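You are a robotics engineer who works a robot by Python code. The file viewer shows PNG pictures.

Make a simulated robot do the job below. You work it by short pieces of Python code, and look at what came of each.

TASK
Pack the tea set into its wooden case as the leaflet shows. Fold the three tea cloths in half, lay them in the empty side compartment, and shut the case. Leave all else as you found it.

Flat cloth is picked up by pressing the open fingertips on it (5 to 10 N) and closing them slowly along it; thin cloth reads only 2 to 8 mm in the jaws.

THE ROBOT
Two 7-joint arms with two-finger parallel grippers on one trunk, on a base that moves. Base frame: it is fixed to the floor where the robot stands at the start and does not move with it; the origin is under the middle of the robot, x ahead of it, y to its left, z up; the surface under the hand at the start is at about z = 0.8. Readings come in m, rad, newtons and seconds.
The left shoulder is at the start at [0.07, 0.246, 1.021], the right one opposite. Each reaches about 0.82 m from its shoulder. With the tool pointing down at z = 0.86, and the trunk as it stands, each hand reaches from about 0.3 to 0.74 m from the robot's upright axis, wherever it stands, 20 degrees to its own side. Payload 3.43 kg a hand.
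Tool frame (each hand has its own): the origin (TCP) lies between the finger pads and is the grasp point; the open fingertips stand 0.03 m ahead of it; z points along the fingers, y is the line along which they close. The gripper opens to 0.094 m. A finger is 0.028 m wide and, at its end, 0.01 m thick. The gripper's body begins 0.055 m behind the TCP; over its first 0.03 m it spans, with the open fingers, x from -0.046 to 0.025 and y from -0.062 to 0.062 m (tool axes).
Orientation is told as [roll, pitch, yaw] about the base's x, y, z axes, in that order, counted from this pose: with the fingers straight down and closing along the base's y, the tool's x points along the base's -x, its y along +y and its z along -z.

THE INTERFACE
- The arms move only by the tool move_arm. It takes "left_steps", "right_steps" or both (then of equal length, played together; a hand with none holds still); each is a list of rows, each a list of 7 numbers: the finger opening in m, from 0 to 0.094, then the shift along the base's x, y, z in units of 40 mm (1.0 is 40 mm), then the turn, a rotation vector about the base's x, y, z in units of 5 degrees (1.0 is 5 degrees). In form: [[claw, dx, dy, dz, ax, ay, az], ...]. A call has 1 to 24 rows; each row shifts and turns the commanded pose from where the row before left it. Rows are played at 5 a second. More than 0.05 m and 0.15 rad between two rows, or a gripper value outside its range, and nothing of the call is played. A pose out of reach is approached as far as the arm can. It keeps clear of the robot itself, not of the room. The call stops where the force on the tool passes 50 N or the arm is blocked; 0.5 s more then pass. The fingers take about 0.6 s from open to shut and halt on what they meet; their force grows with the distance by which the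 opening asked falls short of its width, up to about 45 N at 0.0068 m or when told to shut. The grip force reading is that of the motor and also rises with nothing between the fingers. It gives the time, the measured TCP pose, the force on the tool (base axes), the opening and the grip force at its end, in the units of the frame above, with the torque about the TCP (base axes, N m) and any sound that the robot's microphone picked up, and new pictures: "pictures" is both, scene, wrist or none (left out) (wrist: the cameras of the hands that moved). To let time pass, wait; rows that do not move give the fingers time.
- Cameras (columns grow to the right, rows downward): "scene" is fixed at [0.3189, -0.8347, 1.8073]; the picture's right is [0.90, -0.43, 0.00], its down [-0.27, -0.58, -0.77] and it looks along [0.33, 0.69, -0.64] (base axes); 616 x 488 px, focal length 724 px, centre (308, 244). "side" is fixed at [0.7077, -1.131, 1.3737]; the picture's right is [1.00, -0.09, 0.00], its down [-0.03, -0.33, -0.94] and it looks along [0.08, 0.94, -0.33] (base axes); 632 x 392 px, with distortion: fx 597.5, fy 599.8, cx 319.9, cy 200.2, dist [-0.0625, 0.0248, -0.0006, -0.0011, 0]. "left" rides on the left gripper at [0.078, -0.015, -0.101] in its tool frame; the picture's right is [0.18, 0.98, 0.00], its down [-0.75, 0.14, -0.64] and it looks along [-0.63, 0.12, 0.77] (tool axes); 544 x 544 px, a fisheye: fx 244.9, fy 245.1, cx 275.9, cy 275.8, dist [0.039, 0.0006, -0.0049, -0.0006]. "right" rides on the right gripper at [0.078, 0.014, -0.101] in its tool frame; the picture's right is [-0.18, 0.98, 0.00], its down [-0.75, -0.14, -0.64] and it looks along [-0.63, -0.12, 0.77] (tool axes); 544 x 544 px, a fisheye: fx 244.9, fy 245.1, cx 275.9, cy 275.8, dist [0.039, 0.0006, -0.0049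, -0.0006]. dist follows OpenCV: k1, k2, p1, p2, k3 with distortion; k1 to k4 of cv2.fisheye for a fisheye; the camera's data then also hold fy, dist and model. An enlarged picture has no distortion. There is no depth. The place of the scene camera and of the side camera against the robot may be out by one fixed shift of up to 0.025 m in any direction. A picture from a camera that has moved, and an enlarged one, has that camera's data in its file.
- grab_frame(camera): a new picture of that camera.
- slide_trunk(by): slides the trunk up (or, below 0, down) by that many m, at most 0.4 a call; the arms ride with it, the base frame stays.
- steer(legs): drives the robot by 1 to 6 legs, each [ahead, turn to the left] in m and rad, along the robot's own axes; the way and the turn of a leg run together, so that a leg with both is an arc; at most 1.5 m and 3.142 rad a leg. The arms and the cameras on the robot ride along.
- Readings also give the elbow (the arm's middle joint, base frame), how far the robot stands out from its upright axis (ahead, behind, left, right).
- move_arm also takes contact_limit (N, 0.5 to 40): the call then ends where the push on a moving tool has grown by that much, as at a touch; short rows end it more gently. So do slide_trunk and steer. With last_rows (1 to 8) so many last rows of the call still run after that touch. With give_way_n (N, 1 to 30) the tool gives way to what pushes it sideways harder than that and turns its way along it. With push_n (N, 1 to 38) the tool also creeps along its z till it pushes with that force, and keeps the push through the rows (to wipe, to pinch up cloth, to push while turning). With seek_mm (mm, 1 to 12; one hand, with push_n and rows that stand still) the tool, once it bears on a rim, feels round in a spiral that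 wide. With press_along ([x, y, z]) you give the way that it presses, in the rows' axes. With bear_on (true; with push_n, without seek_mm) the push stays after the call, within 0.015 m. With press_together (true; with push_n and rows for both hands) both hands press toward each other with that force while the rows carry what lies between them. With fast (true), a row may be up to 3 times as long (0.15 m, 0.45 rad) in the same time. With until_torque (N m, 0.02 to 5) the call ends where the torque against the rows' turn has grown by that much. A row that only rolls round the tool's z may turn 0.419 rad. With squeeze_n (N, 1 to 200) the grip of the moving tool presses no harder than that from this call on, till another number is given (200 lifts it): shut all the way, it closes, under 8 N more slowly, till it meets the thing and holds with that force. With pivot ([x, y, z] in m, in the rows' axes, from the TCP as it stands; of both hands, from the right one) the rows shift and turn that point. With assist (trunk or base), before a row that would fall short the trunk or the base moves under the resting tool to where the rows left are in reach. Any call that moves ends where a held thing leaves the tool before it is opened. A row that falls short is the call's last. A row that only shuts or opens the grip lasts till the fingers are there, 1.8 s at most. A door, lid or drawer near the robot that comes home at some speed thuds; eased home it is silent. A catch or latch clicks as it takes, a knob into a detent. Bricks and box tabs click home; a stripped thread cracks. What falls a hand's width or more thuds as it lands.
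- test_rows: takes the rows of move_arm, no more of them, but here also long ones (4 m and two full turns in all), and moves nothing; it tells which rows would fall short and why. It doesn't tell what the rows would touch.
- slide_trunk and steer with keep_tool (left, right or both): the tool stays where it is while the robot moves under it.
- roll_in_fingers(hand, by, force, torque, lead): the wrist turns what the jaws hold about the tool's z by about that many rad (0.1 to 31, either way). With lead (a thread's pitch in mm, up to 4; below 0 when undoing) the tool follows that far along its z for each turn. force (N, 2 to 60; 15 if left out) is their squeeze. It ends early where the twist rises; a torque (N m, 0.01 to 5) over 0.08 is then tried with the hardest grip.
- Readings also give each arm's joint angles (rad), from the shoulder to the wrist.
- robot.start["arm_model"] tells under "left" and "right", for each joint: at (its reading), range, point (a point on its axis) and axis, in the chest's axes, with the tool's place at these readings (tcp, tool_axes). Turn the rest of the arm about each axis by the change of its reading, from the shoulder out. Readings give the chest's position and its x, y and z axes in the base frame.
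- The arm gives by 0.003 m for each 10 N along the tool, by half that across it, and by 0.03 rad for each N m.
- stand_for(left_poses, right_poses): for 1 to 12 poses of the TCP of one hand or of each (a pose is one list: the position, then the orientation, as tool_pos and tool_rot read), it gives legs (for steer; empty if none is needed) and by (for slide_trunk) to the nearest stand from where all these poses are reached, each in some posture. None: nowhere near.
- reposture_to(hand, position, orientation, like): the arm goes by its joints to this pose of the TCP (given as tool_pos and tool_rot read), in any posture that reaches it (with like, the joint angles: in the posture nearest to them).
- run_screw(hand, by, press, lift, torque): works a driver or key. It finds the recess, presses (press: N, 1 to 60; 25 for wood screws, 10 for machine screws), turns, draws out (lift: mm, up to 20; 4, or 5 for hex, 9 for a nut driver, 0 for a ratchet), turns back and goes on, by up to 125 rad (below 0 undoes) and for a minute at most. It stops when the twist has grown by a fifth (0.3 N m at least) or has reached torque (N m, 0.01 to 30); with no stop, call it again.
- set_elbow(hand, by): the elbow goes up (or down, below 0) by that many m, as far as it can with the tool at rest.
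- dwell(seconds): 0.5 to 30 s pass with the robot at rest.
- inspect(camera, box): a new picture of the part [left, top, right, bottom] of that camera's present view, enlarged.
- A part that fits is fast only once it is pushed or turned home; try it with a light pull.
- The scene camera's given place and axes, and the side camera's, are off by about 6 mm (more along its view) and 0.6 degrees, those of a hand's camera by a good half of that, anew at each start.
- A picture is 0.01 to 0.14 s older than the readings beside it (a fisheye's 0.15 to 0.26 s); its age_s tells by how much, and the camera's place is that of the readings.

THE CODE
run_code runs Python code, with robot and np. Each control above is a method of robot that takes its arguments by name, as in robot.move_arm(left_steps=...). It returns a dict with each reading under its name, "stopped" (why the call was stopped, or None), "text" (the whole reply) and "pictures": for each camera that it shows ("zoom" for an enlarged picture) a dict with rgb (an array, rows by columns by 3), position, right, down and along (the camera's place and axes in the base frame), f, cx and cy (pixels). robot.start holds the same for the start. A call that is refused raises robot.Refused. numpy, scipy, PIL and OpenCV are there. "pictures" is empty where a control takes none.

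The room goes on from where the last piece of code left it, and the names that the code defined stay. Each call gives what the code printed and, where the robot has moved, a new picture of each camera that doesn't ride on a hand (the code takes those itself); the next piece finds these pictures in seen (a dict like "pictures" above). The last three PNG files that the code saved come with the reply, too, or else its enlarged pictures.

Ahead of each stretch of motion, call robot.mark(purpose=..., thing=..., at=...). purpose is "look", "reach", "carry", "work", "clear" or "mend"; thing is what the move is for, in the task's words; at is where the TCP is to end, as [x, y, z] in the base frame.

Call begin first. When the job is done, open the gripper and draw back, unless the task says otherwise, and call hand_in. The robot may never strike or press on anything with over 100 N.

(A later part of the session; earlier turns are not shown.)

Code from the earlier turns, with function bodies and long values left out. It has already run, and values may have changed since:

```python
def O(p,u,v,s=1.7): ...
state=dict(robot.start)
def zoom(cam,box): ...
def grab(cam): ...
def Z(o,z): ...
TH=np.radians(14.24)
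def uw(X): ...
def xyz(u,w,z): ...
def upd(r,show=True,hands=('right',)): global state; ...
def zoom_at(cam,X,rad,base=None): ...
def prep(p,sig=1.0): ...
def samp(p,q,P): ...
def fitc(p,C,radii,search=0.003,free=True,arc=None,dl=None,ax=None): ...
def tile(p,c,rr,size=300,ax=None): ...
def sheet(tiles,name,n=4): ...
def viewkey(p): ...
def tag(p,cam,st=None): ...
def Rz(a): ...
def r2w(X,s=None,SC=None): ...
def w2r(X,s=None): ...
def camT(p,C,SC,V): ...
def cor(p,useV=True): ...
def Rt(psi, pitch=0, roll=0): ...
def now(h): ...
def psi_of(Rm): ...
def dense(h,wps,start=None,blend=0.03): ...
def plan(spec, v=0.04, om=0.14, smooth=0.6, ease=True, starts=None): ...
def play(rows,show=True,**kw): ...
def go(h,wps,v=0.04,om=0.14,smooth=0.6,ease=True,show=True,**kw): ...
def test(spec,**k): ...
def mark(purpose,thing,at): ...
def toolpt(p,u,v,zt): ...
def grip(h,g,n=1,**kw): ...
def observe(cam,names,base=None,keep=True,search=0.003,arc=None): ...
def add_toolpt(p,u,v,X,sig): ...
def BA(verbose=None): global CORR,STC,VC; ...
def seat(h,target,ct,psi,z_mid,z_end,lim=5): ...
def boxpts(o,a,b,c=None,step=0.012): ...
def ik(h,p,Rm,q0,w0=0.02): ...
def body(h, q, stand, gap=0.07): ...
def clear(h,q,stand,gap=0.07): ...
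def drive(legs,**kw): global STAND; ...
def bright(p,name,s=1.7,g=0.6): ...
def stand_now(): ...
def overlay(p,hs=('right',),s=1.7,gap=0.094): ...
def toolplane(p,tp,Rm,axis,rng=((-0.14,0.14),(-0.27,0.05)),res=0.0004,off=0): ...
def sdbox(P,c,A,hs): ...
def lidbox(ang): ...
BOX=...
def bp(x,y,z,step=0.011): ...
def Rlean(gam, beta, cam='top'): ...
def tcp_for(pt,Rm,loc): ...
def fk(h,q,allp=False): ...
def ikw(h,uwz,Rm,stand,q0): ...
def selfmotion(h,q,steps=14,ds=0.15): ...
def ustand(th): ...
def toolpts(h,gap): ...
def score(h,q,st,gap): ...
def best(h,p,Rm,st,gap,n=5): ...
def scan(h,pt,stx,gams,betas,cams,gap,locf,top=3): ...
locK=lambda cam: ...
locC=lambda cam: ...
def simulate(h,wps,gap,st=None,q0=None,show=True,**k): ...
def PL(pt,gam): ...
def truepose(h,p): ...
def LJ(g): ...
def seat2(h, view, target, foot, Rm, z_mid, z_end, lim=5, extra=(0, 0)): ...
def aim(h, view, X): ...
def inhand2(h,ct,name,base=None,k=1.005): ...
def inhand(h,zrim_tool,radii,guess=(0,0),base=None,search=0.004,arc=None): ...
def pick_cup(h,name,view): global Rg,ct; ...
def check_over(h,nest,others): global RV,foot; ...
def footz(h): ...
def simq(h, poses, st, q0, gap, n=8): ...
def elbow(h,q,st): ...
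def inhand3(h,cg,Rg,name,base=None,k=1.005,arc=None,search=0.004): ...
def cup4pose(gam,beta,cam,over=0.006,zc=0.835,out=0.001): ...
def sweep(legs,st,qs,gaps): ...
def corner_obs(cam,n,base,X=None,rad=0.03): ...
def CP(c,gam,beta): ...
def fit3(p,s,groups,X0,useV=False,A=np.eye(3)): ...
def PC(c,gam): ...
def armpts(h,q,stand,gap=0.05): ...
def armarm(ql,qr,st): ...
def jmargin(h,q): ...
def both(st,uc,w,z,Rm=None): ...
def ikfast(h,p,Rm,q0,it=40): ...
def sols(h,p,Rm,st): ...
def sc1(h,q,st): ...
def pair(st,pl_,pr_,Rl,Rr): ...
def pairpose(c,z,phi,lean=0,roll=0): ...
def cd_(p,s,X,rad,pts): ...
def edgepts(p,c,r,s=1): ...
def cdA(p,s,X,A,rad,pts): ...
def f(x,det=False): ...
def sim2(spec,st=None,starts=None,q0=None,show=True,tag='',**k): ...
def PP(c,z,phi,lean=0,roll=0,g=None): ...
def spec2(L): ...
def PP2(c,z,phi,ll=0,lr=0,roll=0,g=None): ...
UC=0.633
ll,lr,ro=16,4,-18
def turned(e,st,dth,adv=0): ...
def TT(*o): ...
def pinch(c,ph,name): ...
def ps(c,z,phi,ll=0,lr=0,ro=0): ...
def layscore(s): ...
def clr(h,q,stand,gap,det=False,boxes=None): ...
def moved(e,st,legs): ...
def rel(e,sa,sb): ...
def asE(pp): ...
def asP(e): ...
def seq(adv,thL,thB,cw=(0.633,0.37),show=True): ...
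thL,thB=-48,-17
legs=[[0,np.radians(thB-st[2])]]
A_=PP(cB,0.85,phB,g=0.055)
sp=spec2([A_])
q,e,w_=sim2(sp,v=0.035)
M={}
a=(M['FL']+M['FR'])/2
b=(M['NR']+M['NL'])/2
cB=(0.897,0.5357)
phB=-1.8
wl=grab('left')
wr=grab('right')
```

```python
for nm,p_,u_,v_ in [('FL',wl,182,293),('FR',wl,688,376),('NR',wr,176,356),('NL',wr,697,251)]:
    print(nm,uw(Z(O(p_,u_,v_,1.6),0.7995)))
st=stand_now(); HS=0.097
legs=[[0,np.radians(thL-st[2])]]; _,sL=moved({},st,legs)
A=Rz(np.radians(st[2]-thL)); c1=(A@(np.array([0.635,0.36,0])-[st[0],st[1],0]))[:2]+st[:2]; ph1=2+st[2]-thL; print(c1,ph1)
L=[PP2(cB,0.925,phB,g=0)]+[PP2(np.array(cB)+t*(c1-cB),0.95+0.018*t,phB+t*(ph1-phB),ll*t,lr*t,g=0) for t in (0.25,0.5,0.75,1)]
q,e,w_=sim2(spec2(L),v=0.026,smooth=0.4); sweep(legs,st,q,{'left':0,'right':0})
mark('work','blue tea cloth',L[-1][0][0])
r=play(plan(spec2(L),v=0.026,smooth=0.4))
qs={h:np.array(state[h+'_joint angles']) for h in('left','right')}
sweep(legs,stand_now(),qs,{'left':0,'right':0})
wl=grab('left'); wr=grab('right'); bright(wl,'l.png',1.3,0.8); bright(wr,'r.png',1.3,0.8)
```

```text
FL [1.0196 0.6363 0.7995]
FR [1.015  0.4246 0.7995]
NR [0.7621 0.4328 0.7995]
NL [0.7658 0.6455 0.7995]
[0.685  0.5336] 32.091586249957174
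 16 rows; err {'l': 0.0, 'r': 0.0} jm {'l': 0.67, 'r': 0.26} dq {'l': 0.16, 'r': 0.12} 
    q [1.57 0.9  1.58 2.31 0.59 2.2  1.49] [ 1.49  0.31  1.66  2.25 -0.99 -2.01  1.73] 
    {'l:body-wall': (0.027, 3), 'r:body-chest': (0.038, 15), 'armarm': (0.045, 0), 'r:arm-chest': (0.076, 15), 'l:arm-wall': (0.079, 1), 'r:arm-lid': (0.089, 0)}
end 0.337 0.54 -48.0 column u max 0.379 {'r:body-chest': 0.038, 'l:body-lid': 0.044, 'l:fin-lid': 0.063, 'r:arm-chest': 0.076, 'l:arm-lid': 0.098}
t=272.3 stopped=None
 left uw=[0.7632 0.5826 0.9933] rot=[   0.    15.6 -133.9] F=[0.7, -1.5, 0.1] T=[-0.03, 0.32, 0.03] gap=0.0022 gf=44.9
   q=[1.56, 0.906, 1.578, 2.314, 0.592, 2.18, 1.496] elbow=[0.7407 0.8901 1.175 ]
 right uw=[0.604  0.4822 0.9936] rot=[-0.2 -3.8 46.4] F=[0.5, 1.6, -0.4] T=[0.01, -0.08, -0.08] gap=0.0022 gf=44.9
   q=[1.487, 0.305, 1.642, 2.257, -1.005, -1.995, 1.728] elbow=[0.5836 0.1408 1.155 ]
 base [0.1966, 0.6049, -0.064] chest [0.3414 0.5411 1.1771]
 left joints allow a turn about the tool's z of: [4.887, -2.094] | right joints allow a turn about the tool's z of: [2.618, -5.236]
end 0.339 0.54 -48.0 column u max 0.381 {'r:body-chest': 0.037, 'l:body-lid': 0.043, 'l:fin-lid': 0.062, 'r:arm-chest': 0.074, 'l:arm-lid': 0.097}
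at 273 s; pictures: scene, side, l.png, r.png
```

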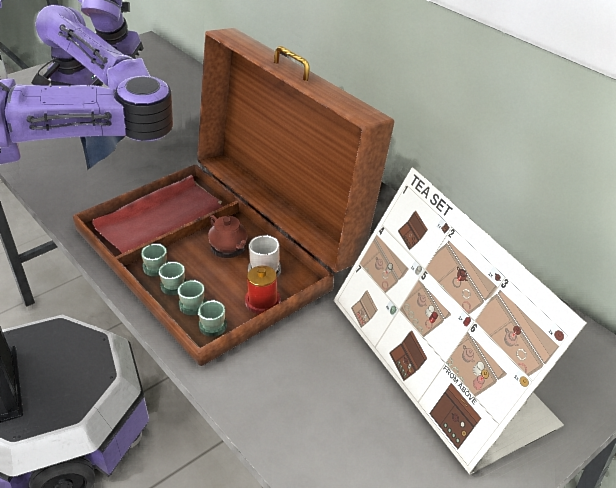

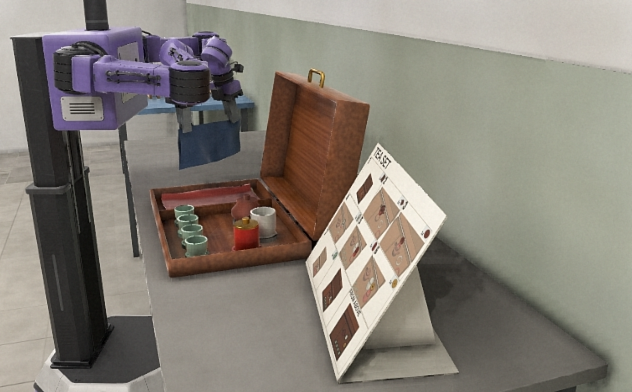

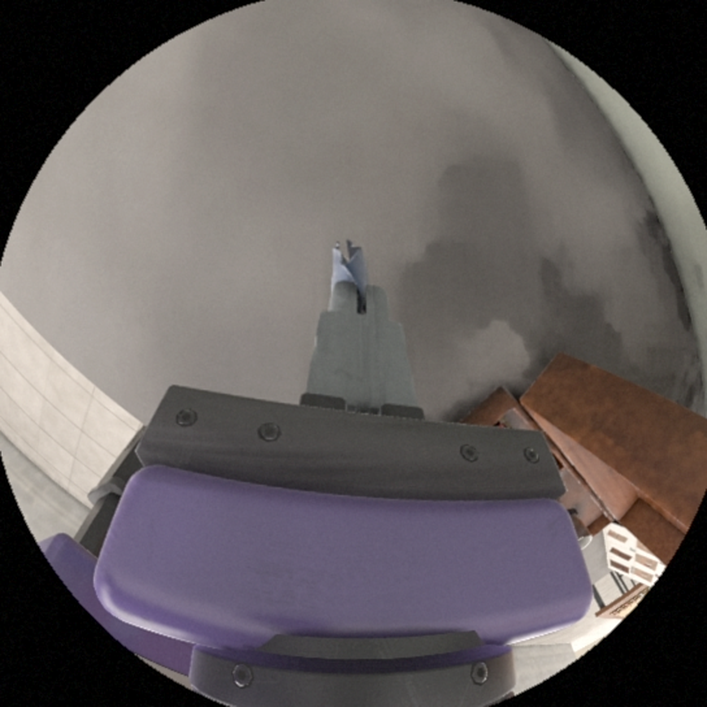

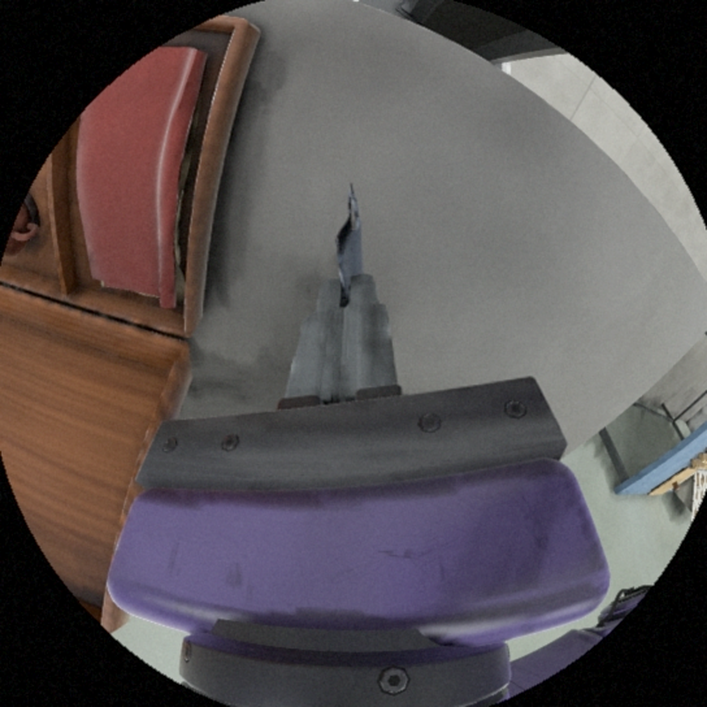

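```python
U3=UC+0.005; HS=0.0975; ll=17
mark('carry','blue tea cloth',PP2((U3,0.308),0.834,0,ll,lr,ro)[0][0])
r=drive(legs); print(stand_now())
L=[PP2((U3,0.28),0.965,0,ll,lr,g=0),PP2((U3,0.203),0.938,0,ll,lr,g=0)]
q,e,w_=sim2(spec2(L),v=0.02)
assert min(v[0] for v in w_.values())>0.02
r=play(plan(spec2(L),v=0.02))
wl=grab('left'); wr=grab('right'); bright(wl,'l.png',1.6,0.8); bright(wr,'r.png',1.6,0.8)
a=zoom_at('scene',xyz(0.635,0.23,0.9),0.2); bright(a,'a.png',1.3,0.8)
```

```text
t=275.1 stopped=None
 left uw=[0.7266 0.3631 0.9929] rot=[   0.    15.5 -164.5] F=[-0.2, -1.1, -0.1] T=[0.09, 0.2, 0.09] gap=0.0022 gf=44.6
   q=[1.56, 0.906, 1.578, 2.313, 0.593, 2.176, 1.492] elbow=[0.8621 0.6406 1.175 ]
 right uw=[0.5387 0.3574 0.994 ] rot=[-0.2 -3.8 16.3] F=[0.0, 1.0, -0.5] T=[-0.06, -0.18, 0.02] gap=0.0022 gf=45.8
   q=[1.487, 0.305, 1.644, 2.255, -1.005, -1.995, 1.721] elbow=[0.3488 0.0735 1.155 ]
 base [0.2008, 0.6078, -0.595] chest [0.3415 0.5411 1.1771]
(np.float64(0.33914837242306106), np.float64(0.540277063082399), np.float64(-48.233643813876), np.float64(1.1771))
 10 rows; err {'l': 0.0001, 'r': 0.0001} jm {'l': 0.69, 'r': 0.73} dq {'l': 0.08, 'r': 0.06} 
    q [1.52 0.41 1.55 1.68 0.56 2.08 1.4 ] [ 1.31  0.7   1.76  2.17 -1.1  -2.01  1.26] 
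    {'l:body-lid': (0.04, 8), 'l:arm-lid': (0.043, 9), 'r:body-chest': (0.044, 0), 'armarm': (0.046, 4), 'l:fin-lid': (0.061, 9), 'l:fin-pot': (0.064, 9)}
t=277.8 stopped=None
 left uw=[0.7284 0.2025 0.9668] rot=[  -0.1   16.8 -165.7] F=[-0.7, -1.0, -0.1] T=[0.06, 0.21, 0.07] gap=0.0022 gf=44.9
   q=[1.527, 0.408, 1.541, 1.679, 0.574, 2.073, 1.407] elbow=[0.8211 0.5035 1.164 ]
 right uw=[0.5405 0.2033 0.9681] rot=[ 0.1 -4.  14.3] F=[1.0, 1.0, -0.3] T=[-0.07, -0.11, 0.01] gap=0.0022 gf=45.1
   q=[1.314, 0.703, 1.756, 2.169, -1.098, -2.004, 1.255] elbow=[0.2354 0.0414 1.121 ]
 base [0.2008, 0.6078, -0.595] chest [0.341  0.5405 1.1769]
 left joints allow a turn about the tool's z of: [4.712, -2.443] | right joints allow a turn about the tool's z of: [1.92, -4.712]
at 279 s; pictures: scene, side, l.png, r.png, a.png
```

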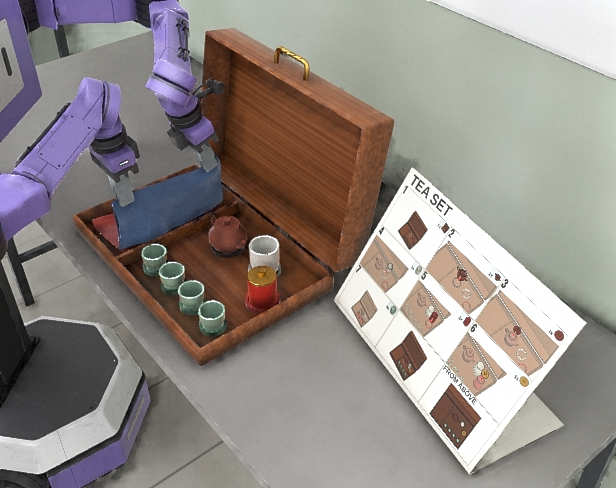

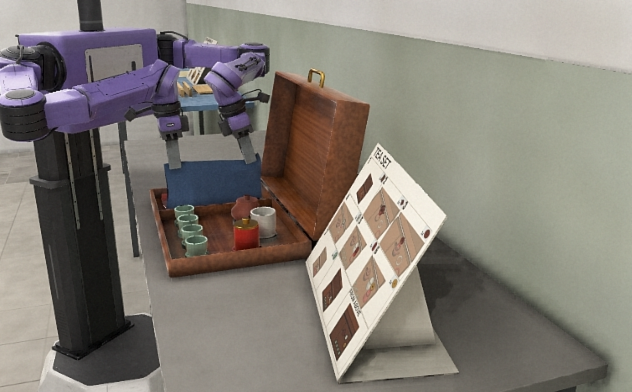

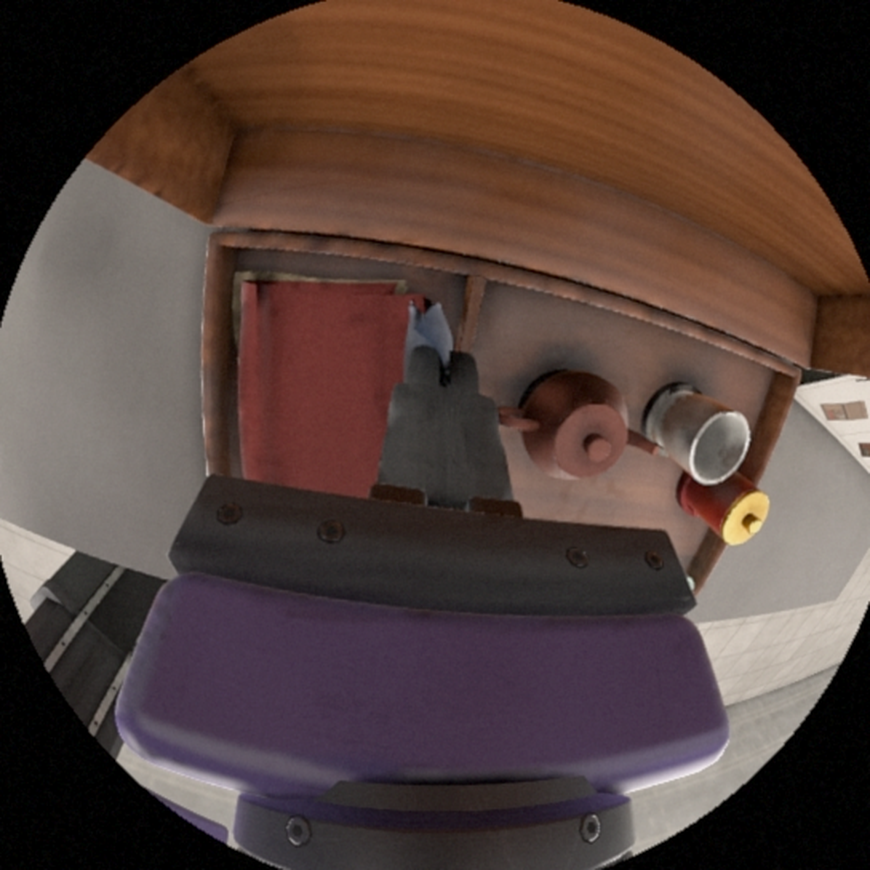

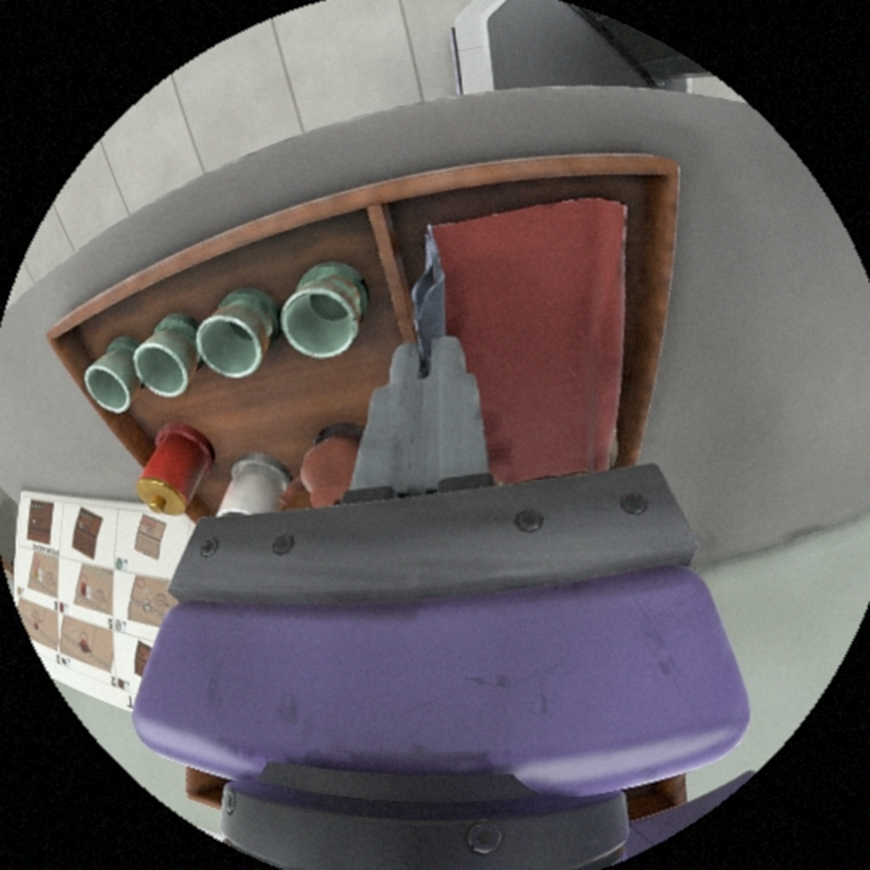

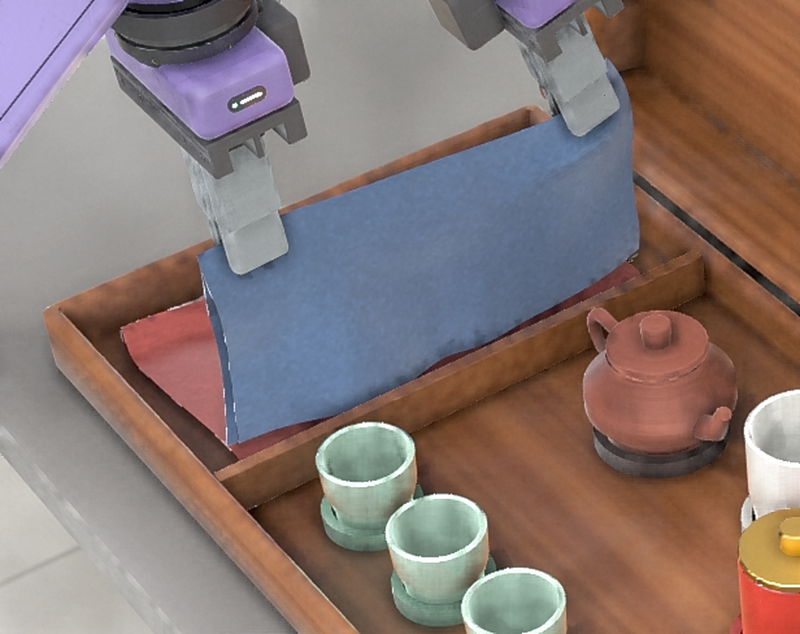

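```python
L=[PP2((U3,0.203),0.929,0,ll,lr,0,g=0),PP2((U3,0.216),0.917,0,ll,lr,ro*0.15,g=0),PP2((U3,0.263),0.874,0,ll,lr,ro*0.6,g=0),PP2((U3,0.307),0.835,0,ll,lr,ro,g=0)]
q,e,w_=sim2(spec2(L),v=0.011,smooth=0.3)
mark('carry','blue tea cloth',L[-1][0][0])
r=play(plan(spec2(L),v=0.011,smooth=0.3))
wl=grab('left'); wr=grab('right'); bright(wl,'l.png',1.6,0.8); bright(wr,'r.png',1.6,0.8)
a=zoom_at('scene',xyz(0.635,0.26,0.84),0.18); bright(a,'a.png',1.3,0.8)
```

```text
16 rows; err {'l': 0.0, 'r': 0.0} jm {'l': 0.8, 'r': 0.65} dq {'l': 0.05, 'r': 0.04} 
    q [1.18 0.91 1.49 2.24 0.22 1.61 1.76] [ 1.26  0.25  1.35  2.14 -1.44 -2.16  1.85] 
    {'l:body-lid': (0.017, 15), 'l:fin-case': (0.019, 15), 'l:fin-wL': (0.02, 15), 'r:fin-case': (0.022, 15), 'r:fin-wL': (0.023, 15), 'l:fin-wF': (0.03, 14)}
t=282.9 stopped=None
 left uw=[0.7287 0.3164 0.8624] rot=[  17.9   17.3 -165.8] F=[-1.5, -1.9, -0.3] T=[0.16, 0.23, 0.03] gap=0.0022 gf=45.1
   q=[1.189, 0.908, 1.477, 2.239, 0.22, 1.616, 1.77] elbow=[0.8519 0.6535 1.1   ]
 right uw=[0.5398 0.3165 0.863 ] rot=[-18.1  -4.4  13.9] F=[2.0, 0.9, 1.0] T=[0.08, -0.04, 0.02] gap=0.0022 gf=44.9
   q=[1.262, 0.253, 1.342, 2.143, -1.449, -2.155, 1.859] elbow=[0.3515 0.0924 1.084 ]
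 base [0.2008, 0.6078, -0.595] chest [0.341  0.5403 1.1773]
 left joints allow a turn about the tool's z of: [6.283, -2.094] | right joints allow a turn about the tool's z of: [1.047, -4.887]
at 283 s; pictures: scene, side, l.png, r.png, a.png
```

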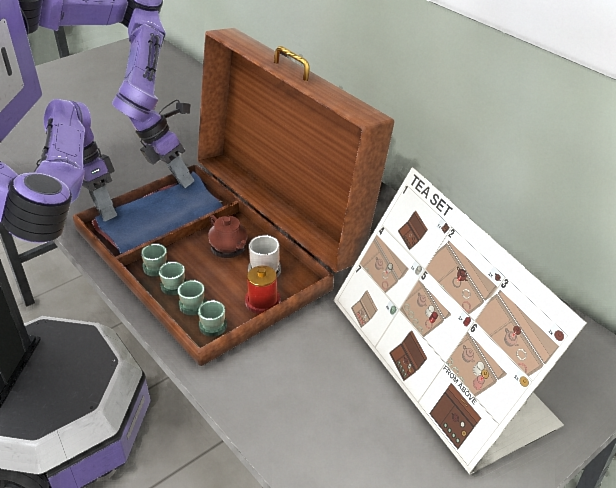

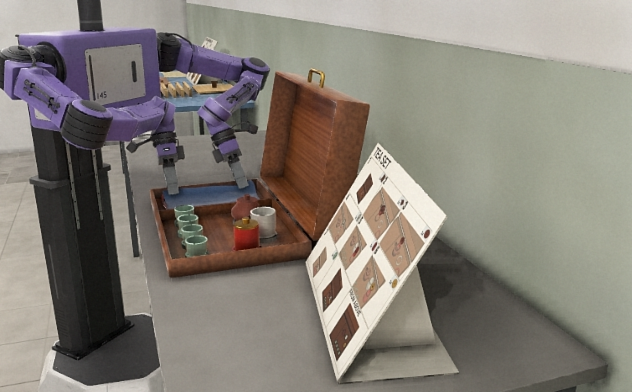

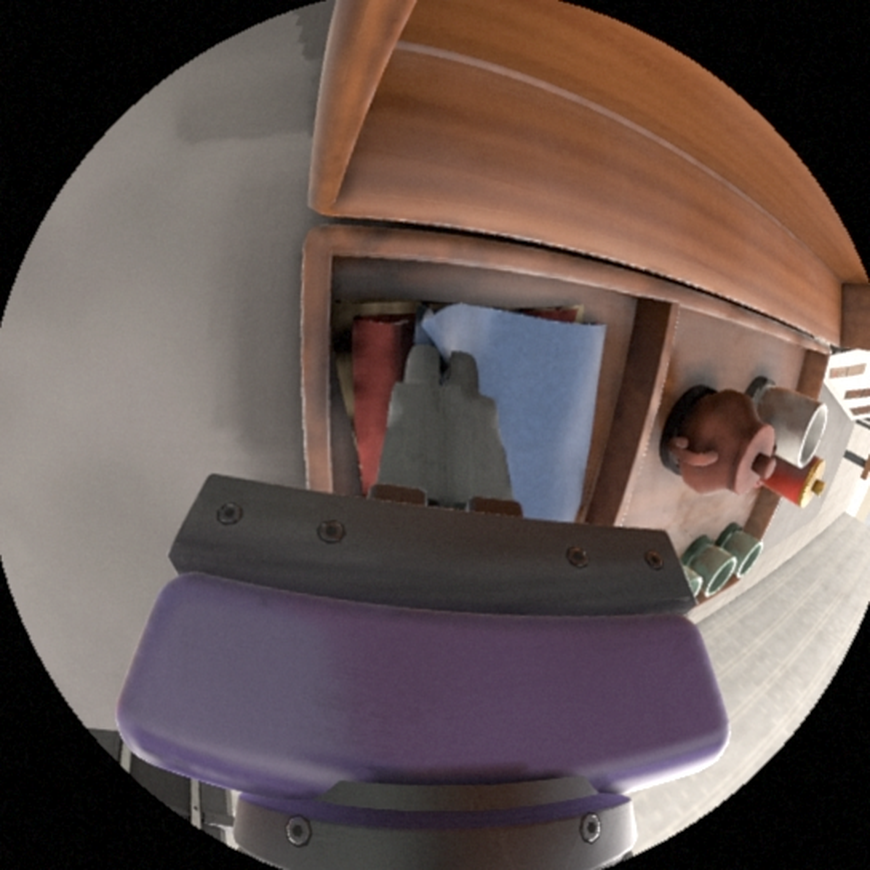

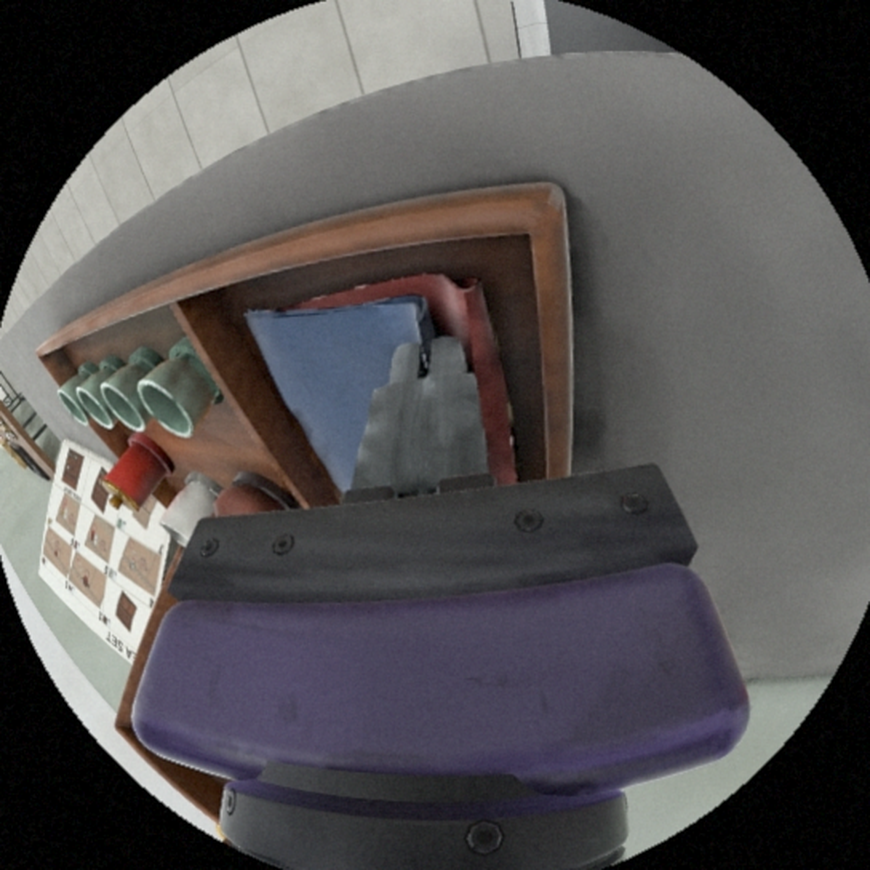

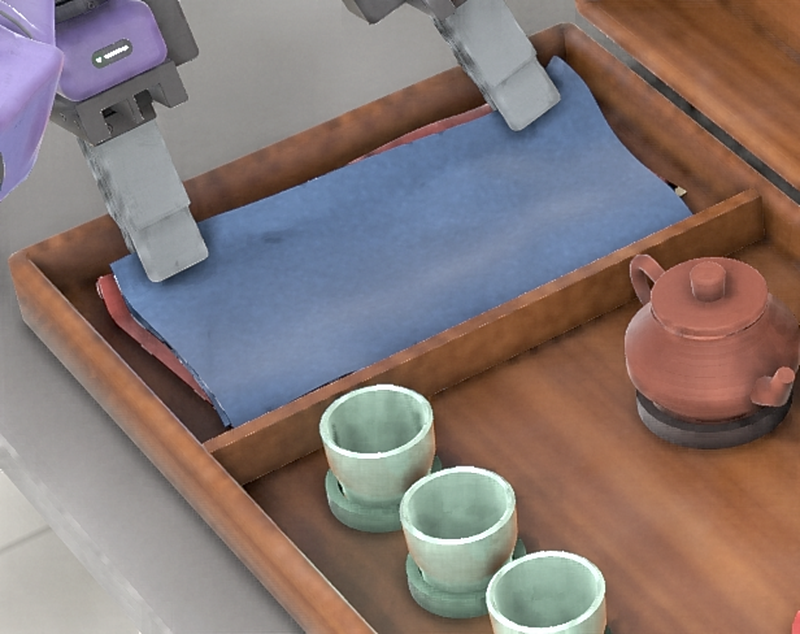

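```python
HG=np.array([0.793,0.113,0.840]); SB,TB=0.342,0.034
def barpos(ang):
    a=np.radians(ang); return HG+SB*np.array([-np.cos(a),0,np.sin(a)])+TB*np.array([np.sin(a),0,np.cos(a)])
def Rh(p,s=0,psi=90): return Rt(psi,p,-s)
def hpose(ang,p,s=0,psi=90,d=0.008):
    Rm=Rh(p,s,psi); return tcp_for(barpos(ang),Rm,[0,0,d]),Rm
def lidsim(h,st,q,p0,p1,s0=0,s1=0,psi=90,show=True):
    worst={}; emax=0; jm=9; qq=[]
    for ang in np.linspace(100,0,21):
        t=1-ang/100; P_,Rm=hpose(ang,p0+t*(p1-p0),s0+t*(s1-s0),psi)
        q,e=ikw(h,P_,Rm,st,q); emax=max(emax,e); jm=min(jm,jmargin(h,q)); qq.append(q)
        B=dict(BOX); B['lid']=lidbox(ang); B.pop('handle')
        for k,v in clr(h,q,st,0.01,True,B).items():
            if v<worst.get(k,(9,))[0]: worst[k]=(v,int(ang))
    if show: print('  err %.4f jm %.2f'%(emax,jm),'q0',qq[0].round(2),'q1',qq[-1].round(2),'\n   ',dict(sorted(worst.items(),key=lambda kv:kv[1])[:5]))
    return qq,emax,worst
st=stand_now(); print(barpos(100),barpos(0))
for p0,p1 in[(45,45),(55,35),(60,25),(45,20)]:
  for s in (0,):
    print(p0,p1,s)
    P0,R0=hpose(100,p0,s)
    pre=P0-Rz(-TH)@R0@[0,0,0.05]
    sp={'left':[((0.728,0.33,0.90),now('left')[1]),((0.72,0.40,0.97),),((0.70,0.52,0.99),),((0.70,0.53,0.99),),((0.70,0.53,0.99),)],
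        'right':[((0.538,0.33,0.90),now('right')[1],0.024),((0.55,0.30,1.0),20,0.03),((0.66,0.18,1.16),Rh(p0*0.6,s,65),0.04),(pre,R0,0.04),(P0,R0,0.04)]}
    q,e,_=sim2(sp,tag=' approach')
    lidsim('right',st,q['right'],p0,p1,s,s)
```

```text
[0.8859 0.113  1.1709] [0.451 0.113 0.874]
45 45 0
 approach 19 rows; err {'l': 0.0829, 'r': 0.0001} jm {'l': 0.02, 'r': 0.02} dq {'l': 0.32, 'r': 0.26} 
    q [2.95 1.61 0.2  2.49 0.98 1.87 1.1 ] [ 1.43 -0.23  2.53  0.8  -1.9  -1.57 -1.23] 
    {'r:fin-handle': (-0.004, 18), 'r:fin-lid': (-0.002, 18), 'r:fin-wL': (0.02, 0), 'l:body-lid': (0.022, 0), 'l:fin-wL': (0.023, 0), 'r:fin-wN': (0.032, 0)}
  err 0.0004 jm 0.02 q0 [ 1.43 -0.23  2.53  0.8  -1.9  -1.57 -1.23] q1 [ 0.22  1.54  2.31  2.39 -2.11 -0.48 -1.24] 
    {'fin-lid': (0.008, 80), 'fin-wN': (0.027, 0), 'fin-case': (0.049, 0), 'body-lid': (0.055, 100), 'fin-div': (0.056, 0)}
55 35 0
 approach 19 rows; err {'l': 0.0829, 'r': 0.0001} jm {'l': 0.02, 'r': 0.02} dq {'l': 0.3, 'r': 0.26} 
    q [2.95 1.61 0.2  2.49 0.98 1.87 1.1 ] [ 1.28 -0.16  2.53  1.03 -1.99 -1.41 -1.25] 
    {'r:fin-handle': (-0.007, 18), 'r:fin-lid': (-0.001, 18), 'r:fin-wL': (0.02, 0), 'l:body-lid': (0.022, 0), 'l:fin-wL': (0.023, 0), 'r:fin-wN': (0.032, 0)}
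  err 0.0001 jm 0.02 q0 [ 1.28 -0.16  2.53  1.03 -1.99 -1.41 -1.25] q1 [ 0.27  1.44  2.38  2.39 -1.9  -0.85 -1.2 ] 
    {'fin-lid': (0.008, 75), 'fin-wN': (0.027, 0), 'body-lid': (0.047, 100), 'fin-case': (0.051, 0), 'fin-div': (0.055, 0)}
60 25 0
 approach 19 rows; err {'l': 0.0829, 'r': 0.0001} jm {'l': 0.02, 'r': 0.02} dq {'l': 0.3, 'r': 0.26} 
    q [2.95 1.61 0.2  2.49 0.98 1.87 1.1 ] [ 1.22 -0.13  2.53  1.11 -2.04 -1.32 -1.27] 
    {'r:fin-handle': (-0.006, 17), 'r:fin-lid': (-0.001, 18), 'r:fin-wL': (0.02, 0), 'l:body-lid': (0.022, 0), 'l:fin-wL': (0.023, 0), 'r:fin-wN': (0.032, 0)}
  err 0.0000 jm 0.02 q0 [ 1.22 -0.13  2.53  1.11 -2.04 -1.32 -1.27] q1 [ 0.32  1.29  2.42  2.36 -1.74 -1.26 -1.09] 
    {'fin-lid': (0.008, 75), 'fin-wN': (0.025, 0), 'body-lid': (0.042, 0), 'fin-case': (0.051, 0), 'fin-div': (0.055, 0)}
45 20 0
 approach 19 rows; err {'l': 0.0829, 'r': 0.0001} jm {'l': 0.02, 'r': 0.02} dq {'l': 0.32, 'r': 0.26} 
    q [2.95 1.61 0.2  2.49 0.98 1.87 1.1 ] [ 1.43 -0.23  2.53  0.8  -1.9  -1.57 -1.23] 
    {'r:fin-handle': (-0.004, 18), 'r:fin-lid': (-0.002, 18), 'r:fin-wL': (0.02, 0), 'l:body-lid': (0.022, 0), 'l:fin-wL': (0.023, 0), 'r:fin-wN': (0.032, 0)}
  err 0.0001 jm 0.02 q0 [ 1.43 -0.23  2.53  0.8  -1.9  -1.57 -1.23] q1 [ 0.31  1.18  2.48  2.34 -1.67 -1.49 -1.03] 
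    {'fin-lid': (0.008, 85), 'fin-wN': (0.024, 0), 'body-lid': (0.037, 0), 'fin-case': (0.051, 0), 'fin-div': (0.054, 0)}
at 283 s; pictures: none, as the robot has not moved
```

```python
def hpose(ang,p,s=0,psi=90,d=0.014):
    Rm=Rh(p,s,psi); return tcp_for(barpos(ang),Rm,[0,0,d]),Rm
LP=(0.80,0.49,0.97)
def appr(p0,s,g=0.028,psi=90):
    P0,R0=hpose(100,p0,s,psi); pre=P0-Rz(-TH)@R0@[0,0,0.05]
    return {'left':[((0.728,0.33,0.90),now('left')[1],0.024),((0.735,0.40,0.96),),((0.77,0.46,0.97),Rt(180,8)),(LP,Rt(180,0)),(LP,)],
        'right':[((0.538,0.33,0.90),now('right')[1],0.024),((0.55,0.28,1.0),20,g),((0.66,0.16,1.16),Rh(p0*0.6,s,psi*0.7),g),(pre,R0,g),(P0,R0,g)]}
for zc in (1.177,1.25):
  s_=(st[0],st[1],st[2],zc)
  for p0,p1,s in[(50,30,0),(50,30,-20),(50,30,20),(40,30,15)]:
    print('== z',zc,'p',p0,p1,'s',s)
    q,e,w_=sim2(appr(p0,s),st=s_,tag=' approach')
    print('   elbow',elbow('right',q['right'],s_))
    qq,_,_=lidsim('right',s_,q['right'],p0,p1,s,s); print('   elbow',elbow('right',qq[-1],s_))
```

```text
== z 1.177 p 50 30 s 0
 approach 19 rows; err {'l': 0.0157, 'r': 0.0001} jm {'l': 0.98, 'r': 0.02} dq {'l': 0.11, 'r': 0.25} 
    q [1.65 1.58 1.43 2.41 0.94 1.85 1.08] [ 1.35 -0.18  2.53  0.96 -1.93 -1.52 -1.21] 
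    {'r:fin-handle': (-0.006, 18), 'r:fin-lid': (0.006, 18), 'l:fin-wL': (0.018, 0), 'r:fin-wL': (0.021, 0), 'l:body-lid': (0.022, 0), 'l:fin-wF': (0.032, 0)}
   elbow [0.4398 0.1602 1.139 ]
  err 0.0001 jm 0.02 q0 [ 1.35 -0.18  2.53  0.96 -1.93 -1.52 -1.21] q1 [ 0.29  1.39  2.41  2.39 -1.8  -1.04 -1.15] 
    {'fin-lid': (0.013, 95), 'fin-wN': (0.032, 0), 'body-lid': (0.052, 0), 'fin-case': (0.057, 0), 'fin-div': (0.059, 0)}
   elbow [0.0196 0.1043 1.1155]
== z 1.177 p 50 30 s -20
 approach 20 rows; err {'l': 0.0159, 'r': 0.0001} jm {'l': 0.98, 'r': 0.02} dq {'l': 0.11, 'r': 0.27} 
    q [1.68 1.58 1.4  2.41 0.94 1.85 1.08] [ 1.52 -0.2   2.55  0.55 -1.44 -1.51 -1.59] 
    {'r:fin-handle': (-0.008, 19), 'r:fin-lid': (0.004, 19), 'l:fin-wL': (0.018, 0), 'r:fin-wL': (0.021, 0), 'l:body-lid': (0.022, 0), 'l:fin-wF': (0.032, 0)}
   elbow [0.4438 0.162  1.1862]
  err 0.0001 jm 0.02 q0 [ 1.52 -0.2   2.55  0.55 -1.44 -1.51 -1.59] q1 [ 0.33  1.32  2.45  2.17 -1.17 -1.16 -1.62] 
    {'fin-lid': (0.01, 85), 'fin-wN': (0.028, 0), 'body-lid': (0.039, 0), 'fin-case': (0.054, 0), 'fin-div': (0.059, 0)}
   elbow [0.0297 0.1013 1.0994]
== z 1.177 p 50 30 s 20
 approach 19 rows; err {'l': 0.0157, 'r': 0.0001} jm {'l': 0.98, 'r': 0.26} dq {'l': 0.11, 'r': 0.24} 
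    q [1.65 1.58 1.43 2.41 0.94 1.85 1.08] [ 1.41 -0.14  2.23  1.07 -2.15 -1.52 -0.84] 
    {'r:fin-handle': (-0.008, 18), 'r:fin-lid': (0.004, 18), 'l:fin-wL': (0.018, 0), 'r:fin-wL': (0.021, 0), 'l:body-lid': (0.022, 0), 'l:fin-wF': (0.032, 0)}
   elbow [0.437  0.1542 1.15  ]
  err 0.0236 jm 0.02 q0 [ 1.41 -0.14  2.23  1.07 -2.15 -1.52 -0.84] q1 [ 0.06  1.16  2.52  2.49 -2.31 -1.42 -0.77] 
    {'fin-lid': (-0.008, 15), 'fin-wN': (0.022, 0), 'body-lid': (0.026, 5), 'fin-case': (0.047, 0), 'fin-div': (0.063, 0)}
   elbow [0.0299 0.1262 1.0484]
== z 1.177 p 40 30 s 15
 approach 18 rows; err {'l': 0.0152, 'r': 0.0001} jm {'l': 0.98, 'r': 0.14} dq {'l': 0.11, 'r': 0.27} 
    q [1.63 1.58 1.45 2.41 0.94 1.85 1.08] [ 1.5  -0.26  2.36  0.81 -2.03 -1.65 -1.  ] 
    {'r:fin-handle': (-0.007, 17), 'r:fin-lid': (0.004, 17), 'l:fin-wL': (0.018, 0), 'r:fin-wL': (0.021, 0), 'l:body-lid': (0.022, 0), 'l:fin-wF': (0.032, 0)}
   elbow [0.4558 0.1814 1.1786]
  err 0.0158 jm 0.02 q0 [ 1.5  -0.26  2.36  0.81 -2.03 -1.65 -1.  ] q1 [ 0.12  1.26  2.5   2.49 -2.21 -1.29 -0.82] 
    {'fin-lid': (-0.0, 15), 'fin-wN': (0.027, 0), 'body-lid': (0.037, 5), 'fin-case': (0.052, 0), 'fin-div': (0.061, 0)}
   elbow [0.0237 0.1159 1.0759]
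== z 1.25 p 50 30 s 0
 approach 19 rows; err {'l': 0.0027, 'r': 0.0001} jm {'l': 1.03, 'r': 0.29} dq {'l': 0.12, 'r': 0.21} 
    q [1.3  1.54 1.52 2.36 0.85 1.62 1.2 ] [ 1.28 -0.04  2.26  1.05 -1.86 -1.3  -1.2 ] 
    {'r:fin-handle': (-0.006, 18), 'r:fin-lid': (0.006, 18), 'l:fin-wL': (0.018, 0), 'r:fin-wL': (0.021, 0), 'l:body-lid': (0.022, 0), 'l:fin-wF': (0.032, 0)}
   elbow [0.415  0.1356 1.1866]
  err 0.0000 jm 0.02 q0 [ 1.28 -0.04  2.26  1.05 -1.86 -1.3  -1.2 ] q1 [ 0.11  1.24  2.42  2.25 -2.   -0.97 -1.24] 
    {'fin-lid': (0.013, 95), 'fin-wN': (0.032, 0), 'body-lid': (0.052, 0), 'fin-case': (0.057, 0), 'fin-div': (0.059, 0)}
   elbow [0.0252 0.1194 1.1396]
== z 1.25 p 50 30 s -20
 approach 20 rows; err {'l': 0.0028, 'r': 0.0001} jm {'l': 1.03, 'r': 0.07} dq {'l': 0.11, 'r': 0.24} 
    q [1.31 1.54 1.52 2.36 0.85 1.62 1.2 ] [ 1.33 -0.15  2.5   0.69 -1.49 -1.42 -1.63] 
    {'r:fin-handle': (-0.008, 19), 'r:fin-lid': (0.004, 19), 'l:fin-wL': (0.018, 0), 'r:fin-wL': (0.021, 0), 'l:body-lid': (0.022, 0), 'l:fin-wF': (0.032, 0)}
   elbow [0.434  0.1534 1.2065]
  err 0.0001 jm 0.02 q0 [ 1.33 -0.15  2.5   0.69 -1.49 -1.42 -1.63] q1 [ 0.19  1.17  2.46  2.03 -1.32 -1.11 -1.73] 
    {'fin-lid': (0.01, 85), 'fin-wN': (0.028, 0), 'body-lid': (0.039, 0), 'fin-case': (0.054, 0), 'fin-div': (0.059, 0)}
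   elbow [0.0389 0.115  1.1275]
== z 1.25 p 50 30 s 20
 approach 19 rows; err {'l': 0.0027, 'r': 0.0} jm {'l': 1.03, 'r': 0.38} dq {'l': 0.12, 'r': 0.2} 
    q [1.3  1.54 1.52 2.36 0.85 1.62 1.2 ] [ 1.39 -0.02  1.97  1.15 -2.12 -1.34 -0.74] 
    {'r:fin-handle': (-0.008, 18), 'r:fin-lid': (0.004, 18), 'l:fin-wL': (0.018, 0), 'r:fin-wL': (0.021, 0), 'l:body-lid': (0.022, 0), 'l:fin-wF': (0.032, 0)}
   elbow [0.4177 0.1322 1.2106]
  err 0.0096 jm 0.24 q0 [ 1.39 -0.02  1.97  1.15 -2.12 -1.34 -0.74] q1 [ 0.69  1.25  1.66  2.36 -2.62 -1.17 -0.51] 
    {'fin-lid': (0.002, 25), 'fin-wN': (0.028, 0), 'body-lid': (0.035, 0), 'fin-case': (0.054, 0), 'fin-div': (0.062, 0)}
   elbow [0.056  0.0878 1.1594]
== z 1.25 p 40 30 s 15
 approach 18 rows; err {'l': 0.0026, 'r': 0.0001} jm {'l': 1.03, 'r': 0.27} dq {'l': 0.11, 'r': 0.2} 
    q [1.3  1.54 1.52 2.36 0.85 1.62 1.2 ] [ 1.43 -0.13  2.09  0.94 -1.94 -1.49 -0.93] 
    {'r:fin-handle': (-0.007, 17), 'r:fin-lid': (0.004, 17), 'l:fin-wL': (0.018, 0), 'r:fin-wL': (0.021, 0), 'l:body-lid': (0.022, 0), 'l:fin-wF': (0.032, 0)}
   elbow [0.4378 0.155  1.2248]
  err 0.0026 jm 0.27 q0 [ 1.43 -0.13  2.09  0.94 -1.94 -1.49 -0.93] q1 [ 0.34  1.25  2.07  2.35 -2.49 -1.1  -0.74] 
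    {'fin-lid': (0.009, 25), 'fin-wN': (0.029, 0), 'body-lid': (0.041, 0), 'fin-case': (0.054, 0), 'fin-div': (0.061, 0)}
   elbow [0.0374 0.1069 1.1448]
at 283 s; pictures: none, as the robot has not moved
```

```python
HS=0.0965
mark('carry','blue tea cloth',PP2((U3,0.310),0.828,0,ll,lr,ro)[0][0])
rows=plan(spec2([PP2((U3,0.310),0.828,0,ll,lr,ro,g=0.0)]),v=0.005,ease=False)
r=play(rows)
mark('clear','blue tea cloth',PP2((U3,0.33),0.95,0,ll,lr,ro)[0][0])
rows=[[0.013,0,0,0,0,0,0],[0.024,0,0,0,0,0,0]]
r=play({'left':rows,'right':rows},show=False)
Lrel=[PP2((U3,0.323),0.863,0,ll,lr,ro,g=0.024),PP2((U3,0.33),0.885,0,ll,lr,ro*0.8,g=0.024)]
r=play(plan(spec2(Lrel),v=0.022,smooth=0.4),show=False)
r=upd(robot.slide_trunk(by=0.072),hands=('left','right'))
wl=grab('left'); wr=grab('right'); bright(wl,'l.png',1.6,0.8); bright(wr,'r.png',1.6,0.8)
a=zoom_at('scene',xyz(0.635,0.26,0.84),0.18); bright(a,'a.png',1.3,0.8)
```

```text
t=283.7 stopped=None
 left uw=[0.7281 0.3198 0.855 ] rot=[  18.3   16.9 -165.7] F=[0.4, -1.0, 0.1] T=[0.1, 0.19, 0.0] gap=0.0022 gf=44.4
   q=[1.169, 0.918, 1.47, 2.239, 0.208, 1.59, 1.787] elbow=[0.8507 0.6569 1.097 ]
 right uw=[0.5413 0.3203 0.8565] rot=[-18.1  -3.7  14. ] F=[-0.2, 0.8, 2.0] T=[-0.01, -0.09, 0.03] gap=0.0022 gf=45.0
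   q=[1.253, 0.234, 1.33, 2.119, -1.452, -2.149, 1.855] elbow=[0.3554 0.0955 1.081 ]
 base [0.2008, 0.6078, -0.595] chest [0.3411 0.5407 1.1773]
 left joints allow a turn about the tool's z of: [6.283, -2.094] | right joints allow a turn about the tool's z of: [1.047, -4.887]
t=287.5 stopped=None
 left uw=[0.7278 0.3379 0.9841] rot=[  14.3   17.2 -165.9] F=[1.1, -1.1, -0.6] T=[0.14, 0.14, 0.02] gap=0.0242 gf=0.0
   q=[1.288, 0.963, 1.536, 2.346, 0.319, 1.792, 1.674] elbow=[0.8575 0.6634 1.194 ]
 right uw=[0.5414 0.338  0.9857] rot=[-14.4  -3.9  14.3] F=[-0.9, 0.5, 0.1] T=[-0.05, -0.07, -0.01] gap=0.0242 gf=0.1
   q=[1.356, 0.218, 1.443, 2.194, -1.239, -2.189, 1.913] elbow=[0.3658 0.0918 1.183 ]
 base [0.2008, 0.6078, -0.595] chest [0.3415 0.5406 1.2482]
at 288 s; pictures: scene, side, l.png, r.png, a.png
```

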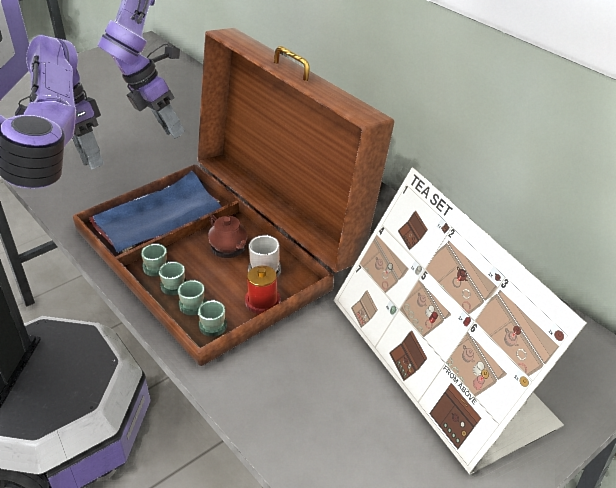

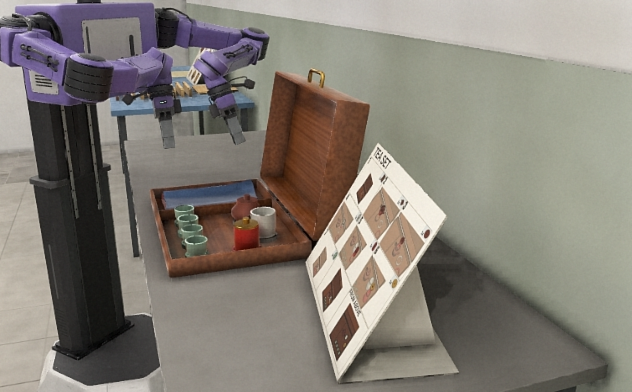

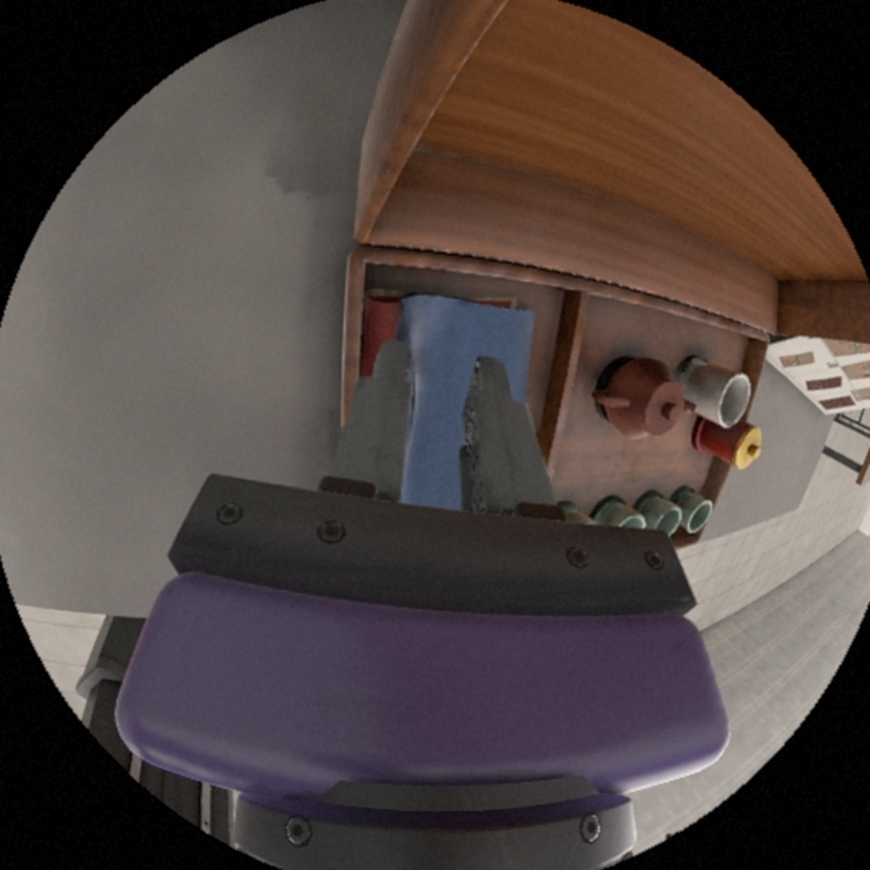

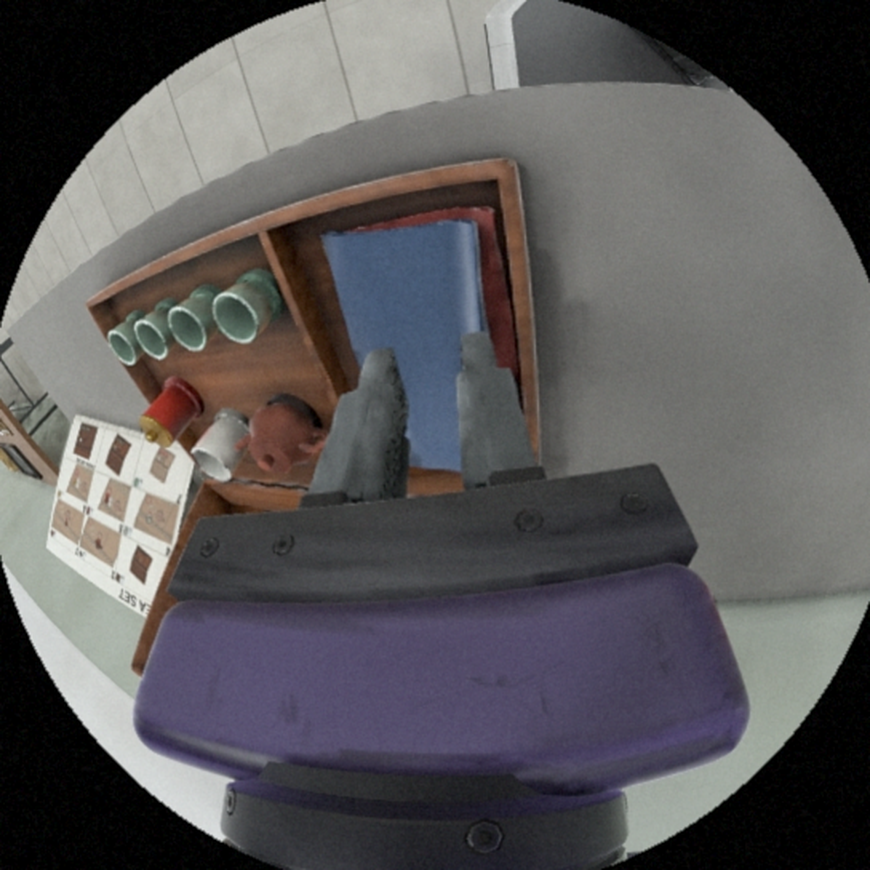

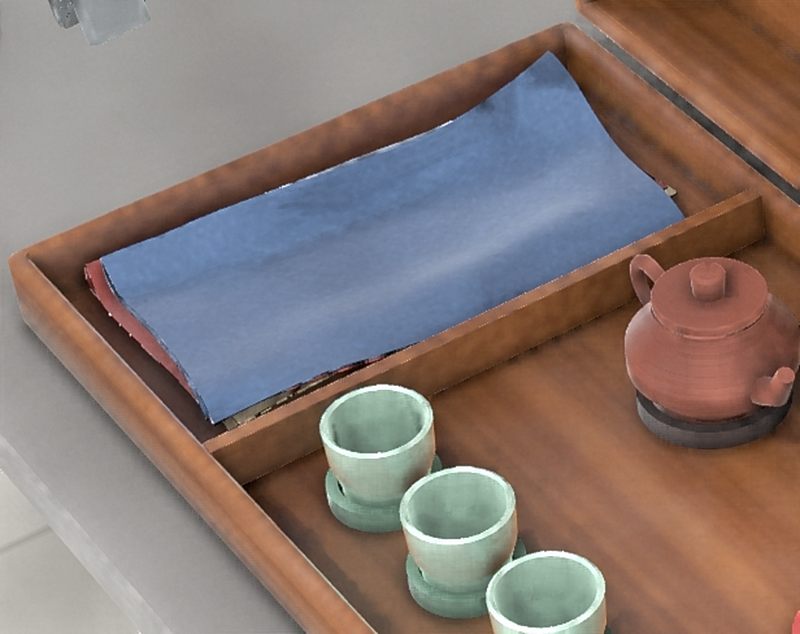

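```python
b=zoom('left',[210,160,350,300]); bright(b,'b.png',1.5,0.7)
c=zoom('right',[185,105,345,265]); bright(c,'c.png',1.5,0.7)
d=zoom_at('side',xyz(0.635,0.28,0.87),0.16); bright(d,'d.png',1.5,0.7)
```

```text
at 288 s; pictures: b.png, c.png, d.png
```

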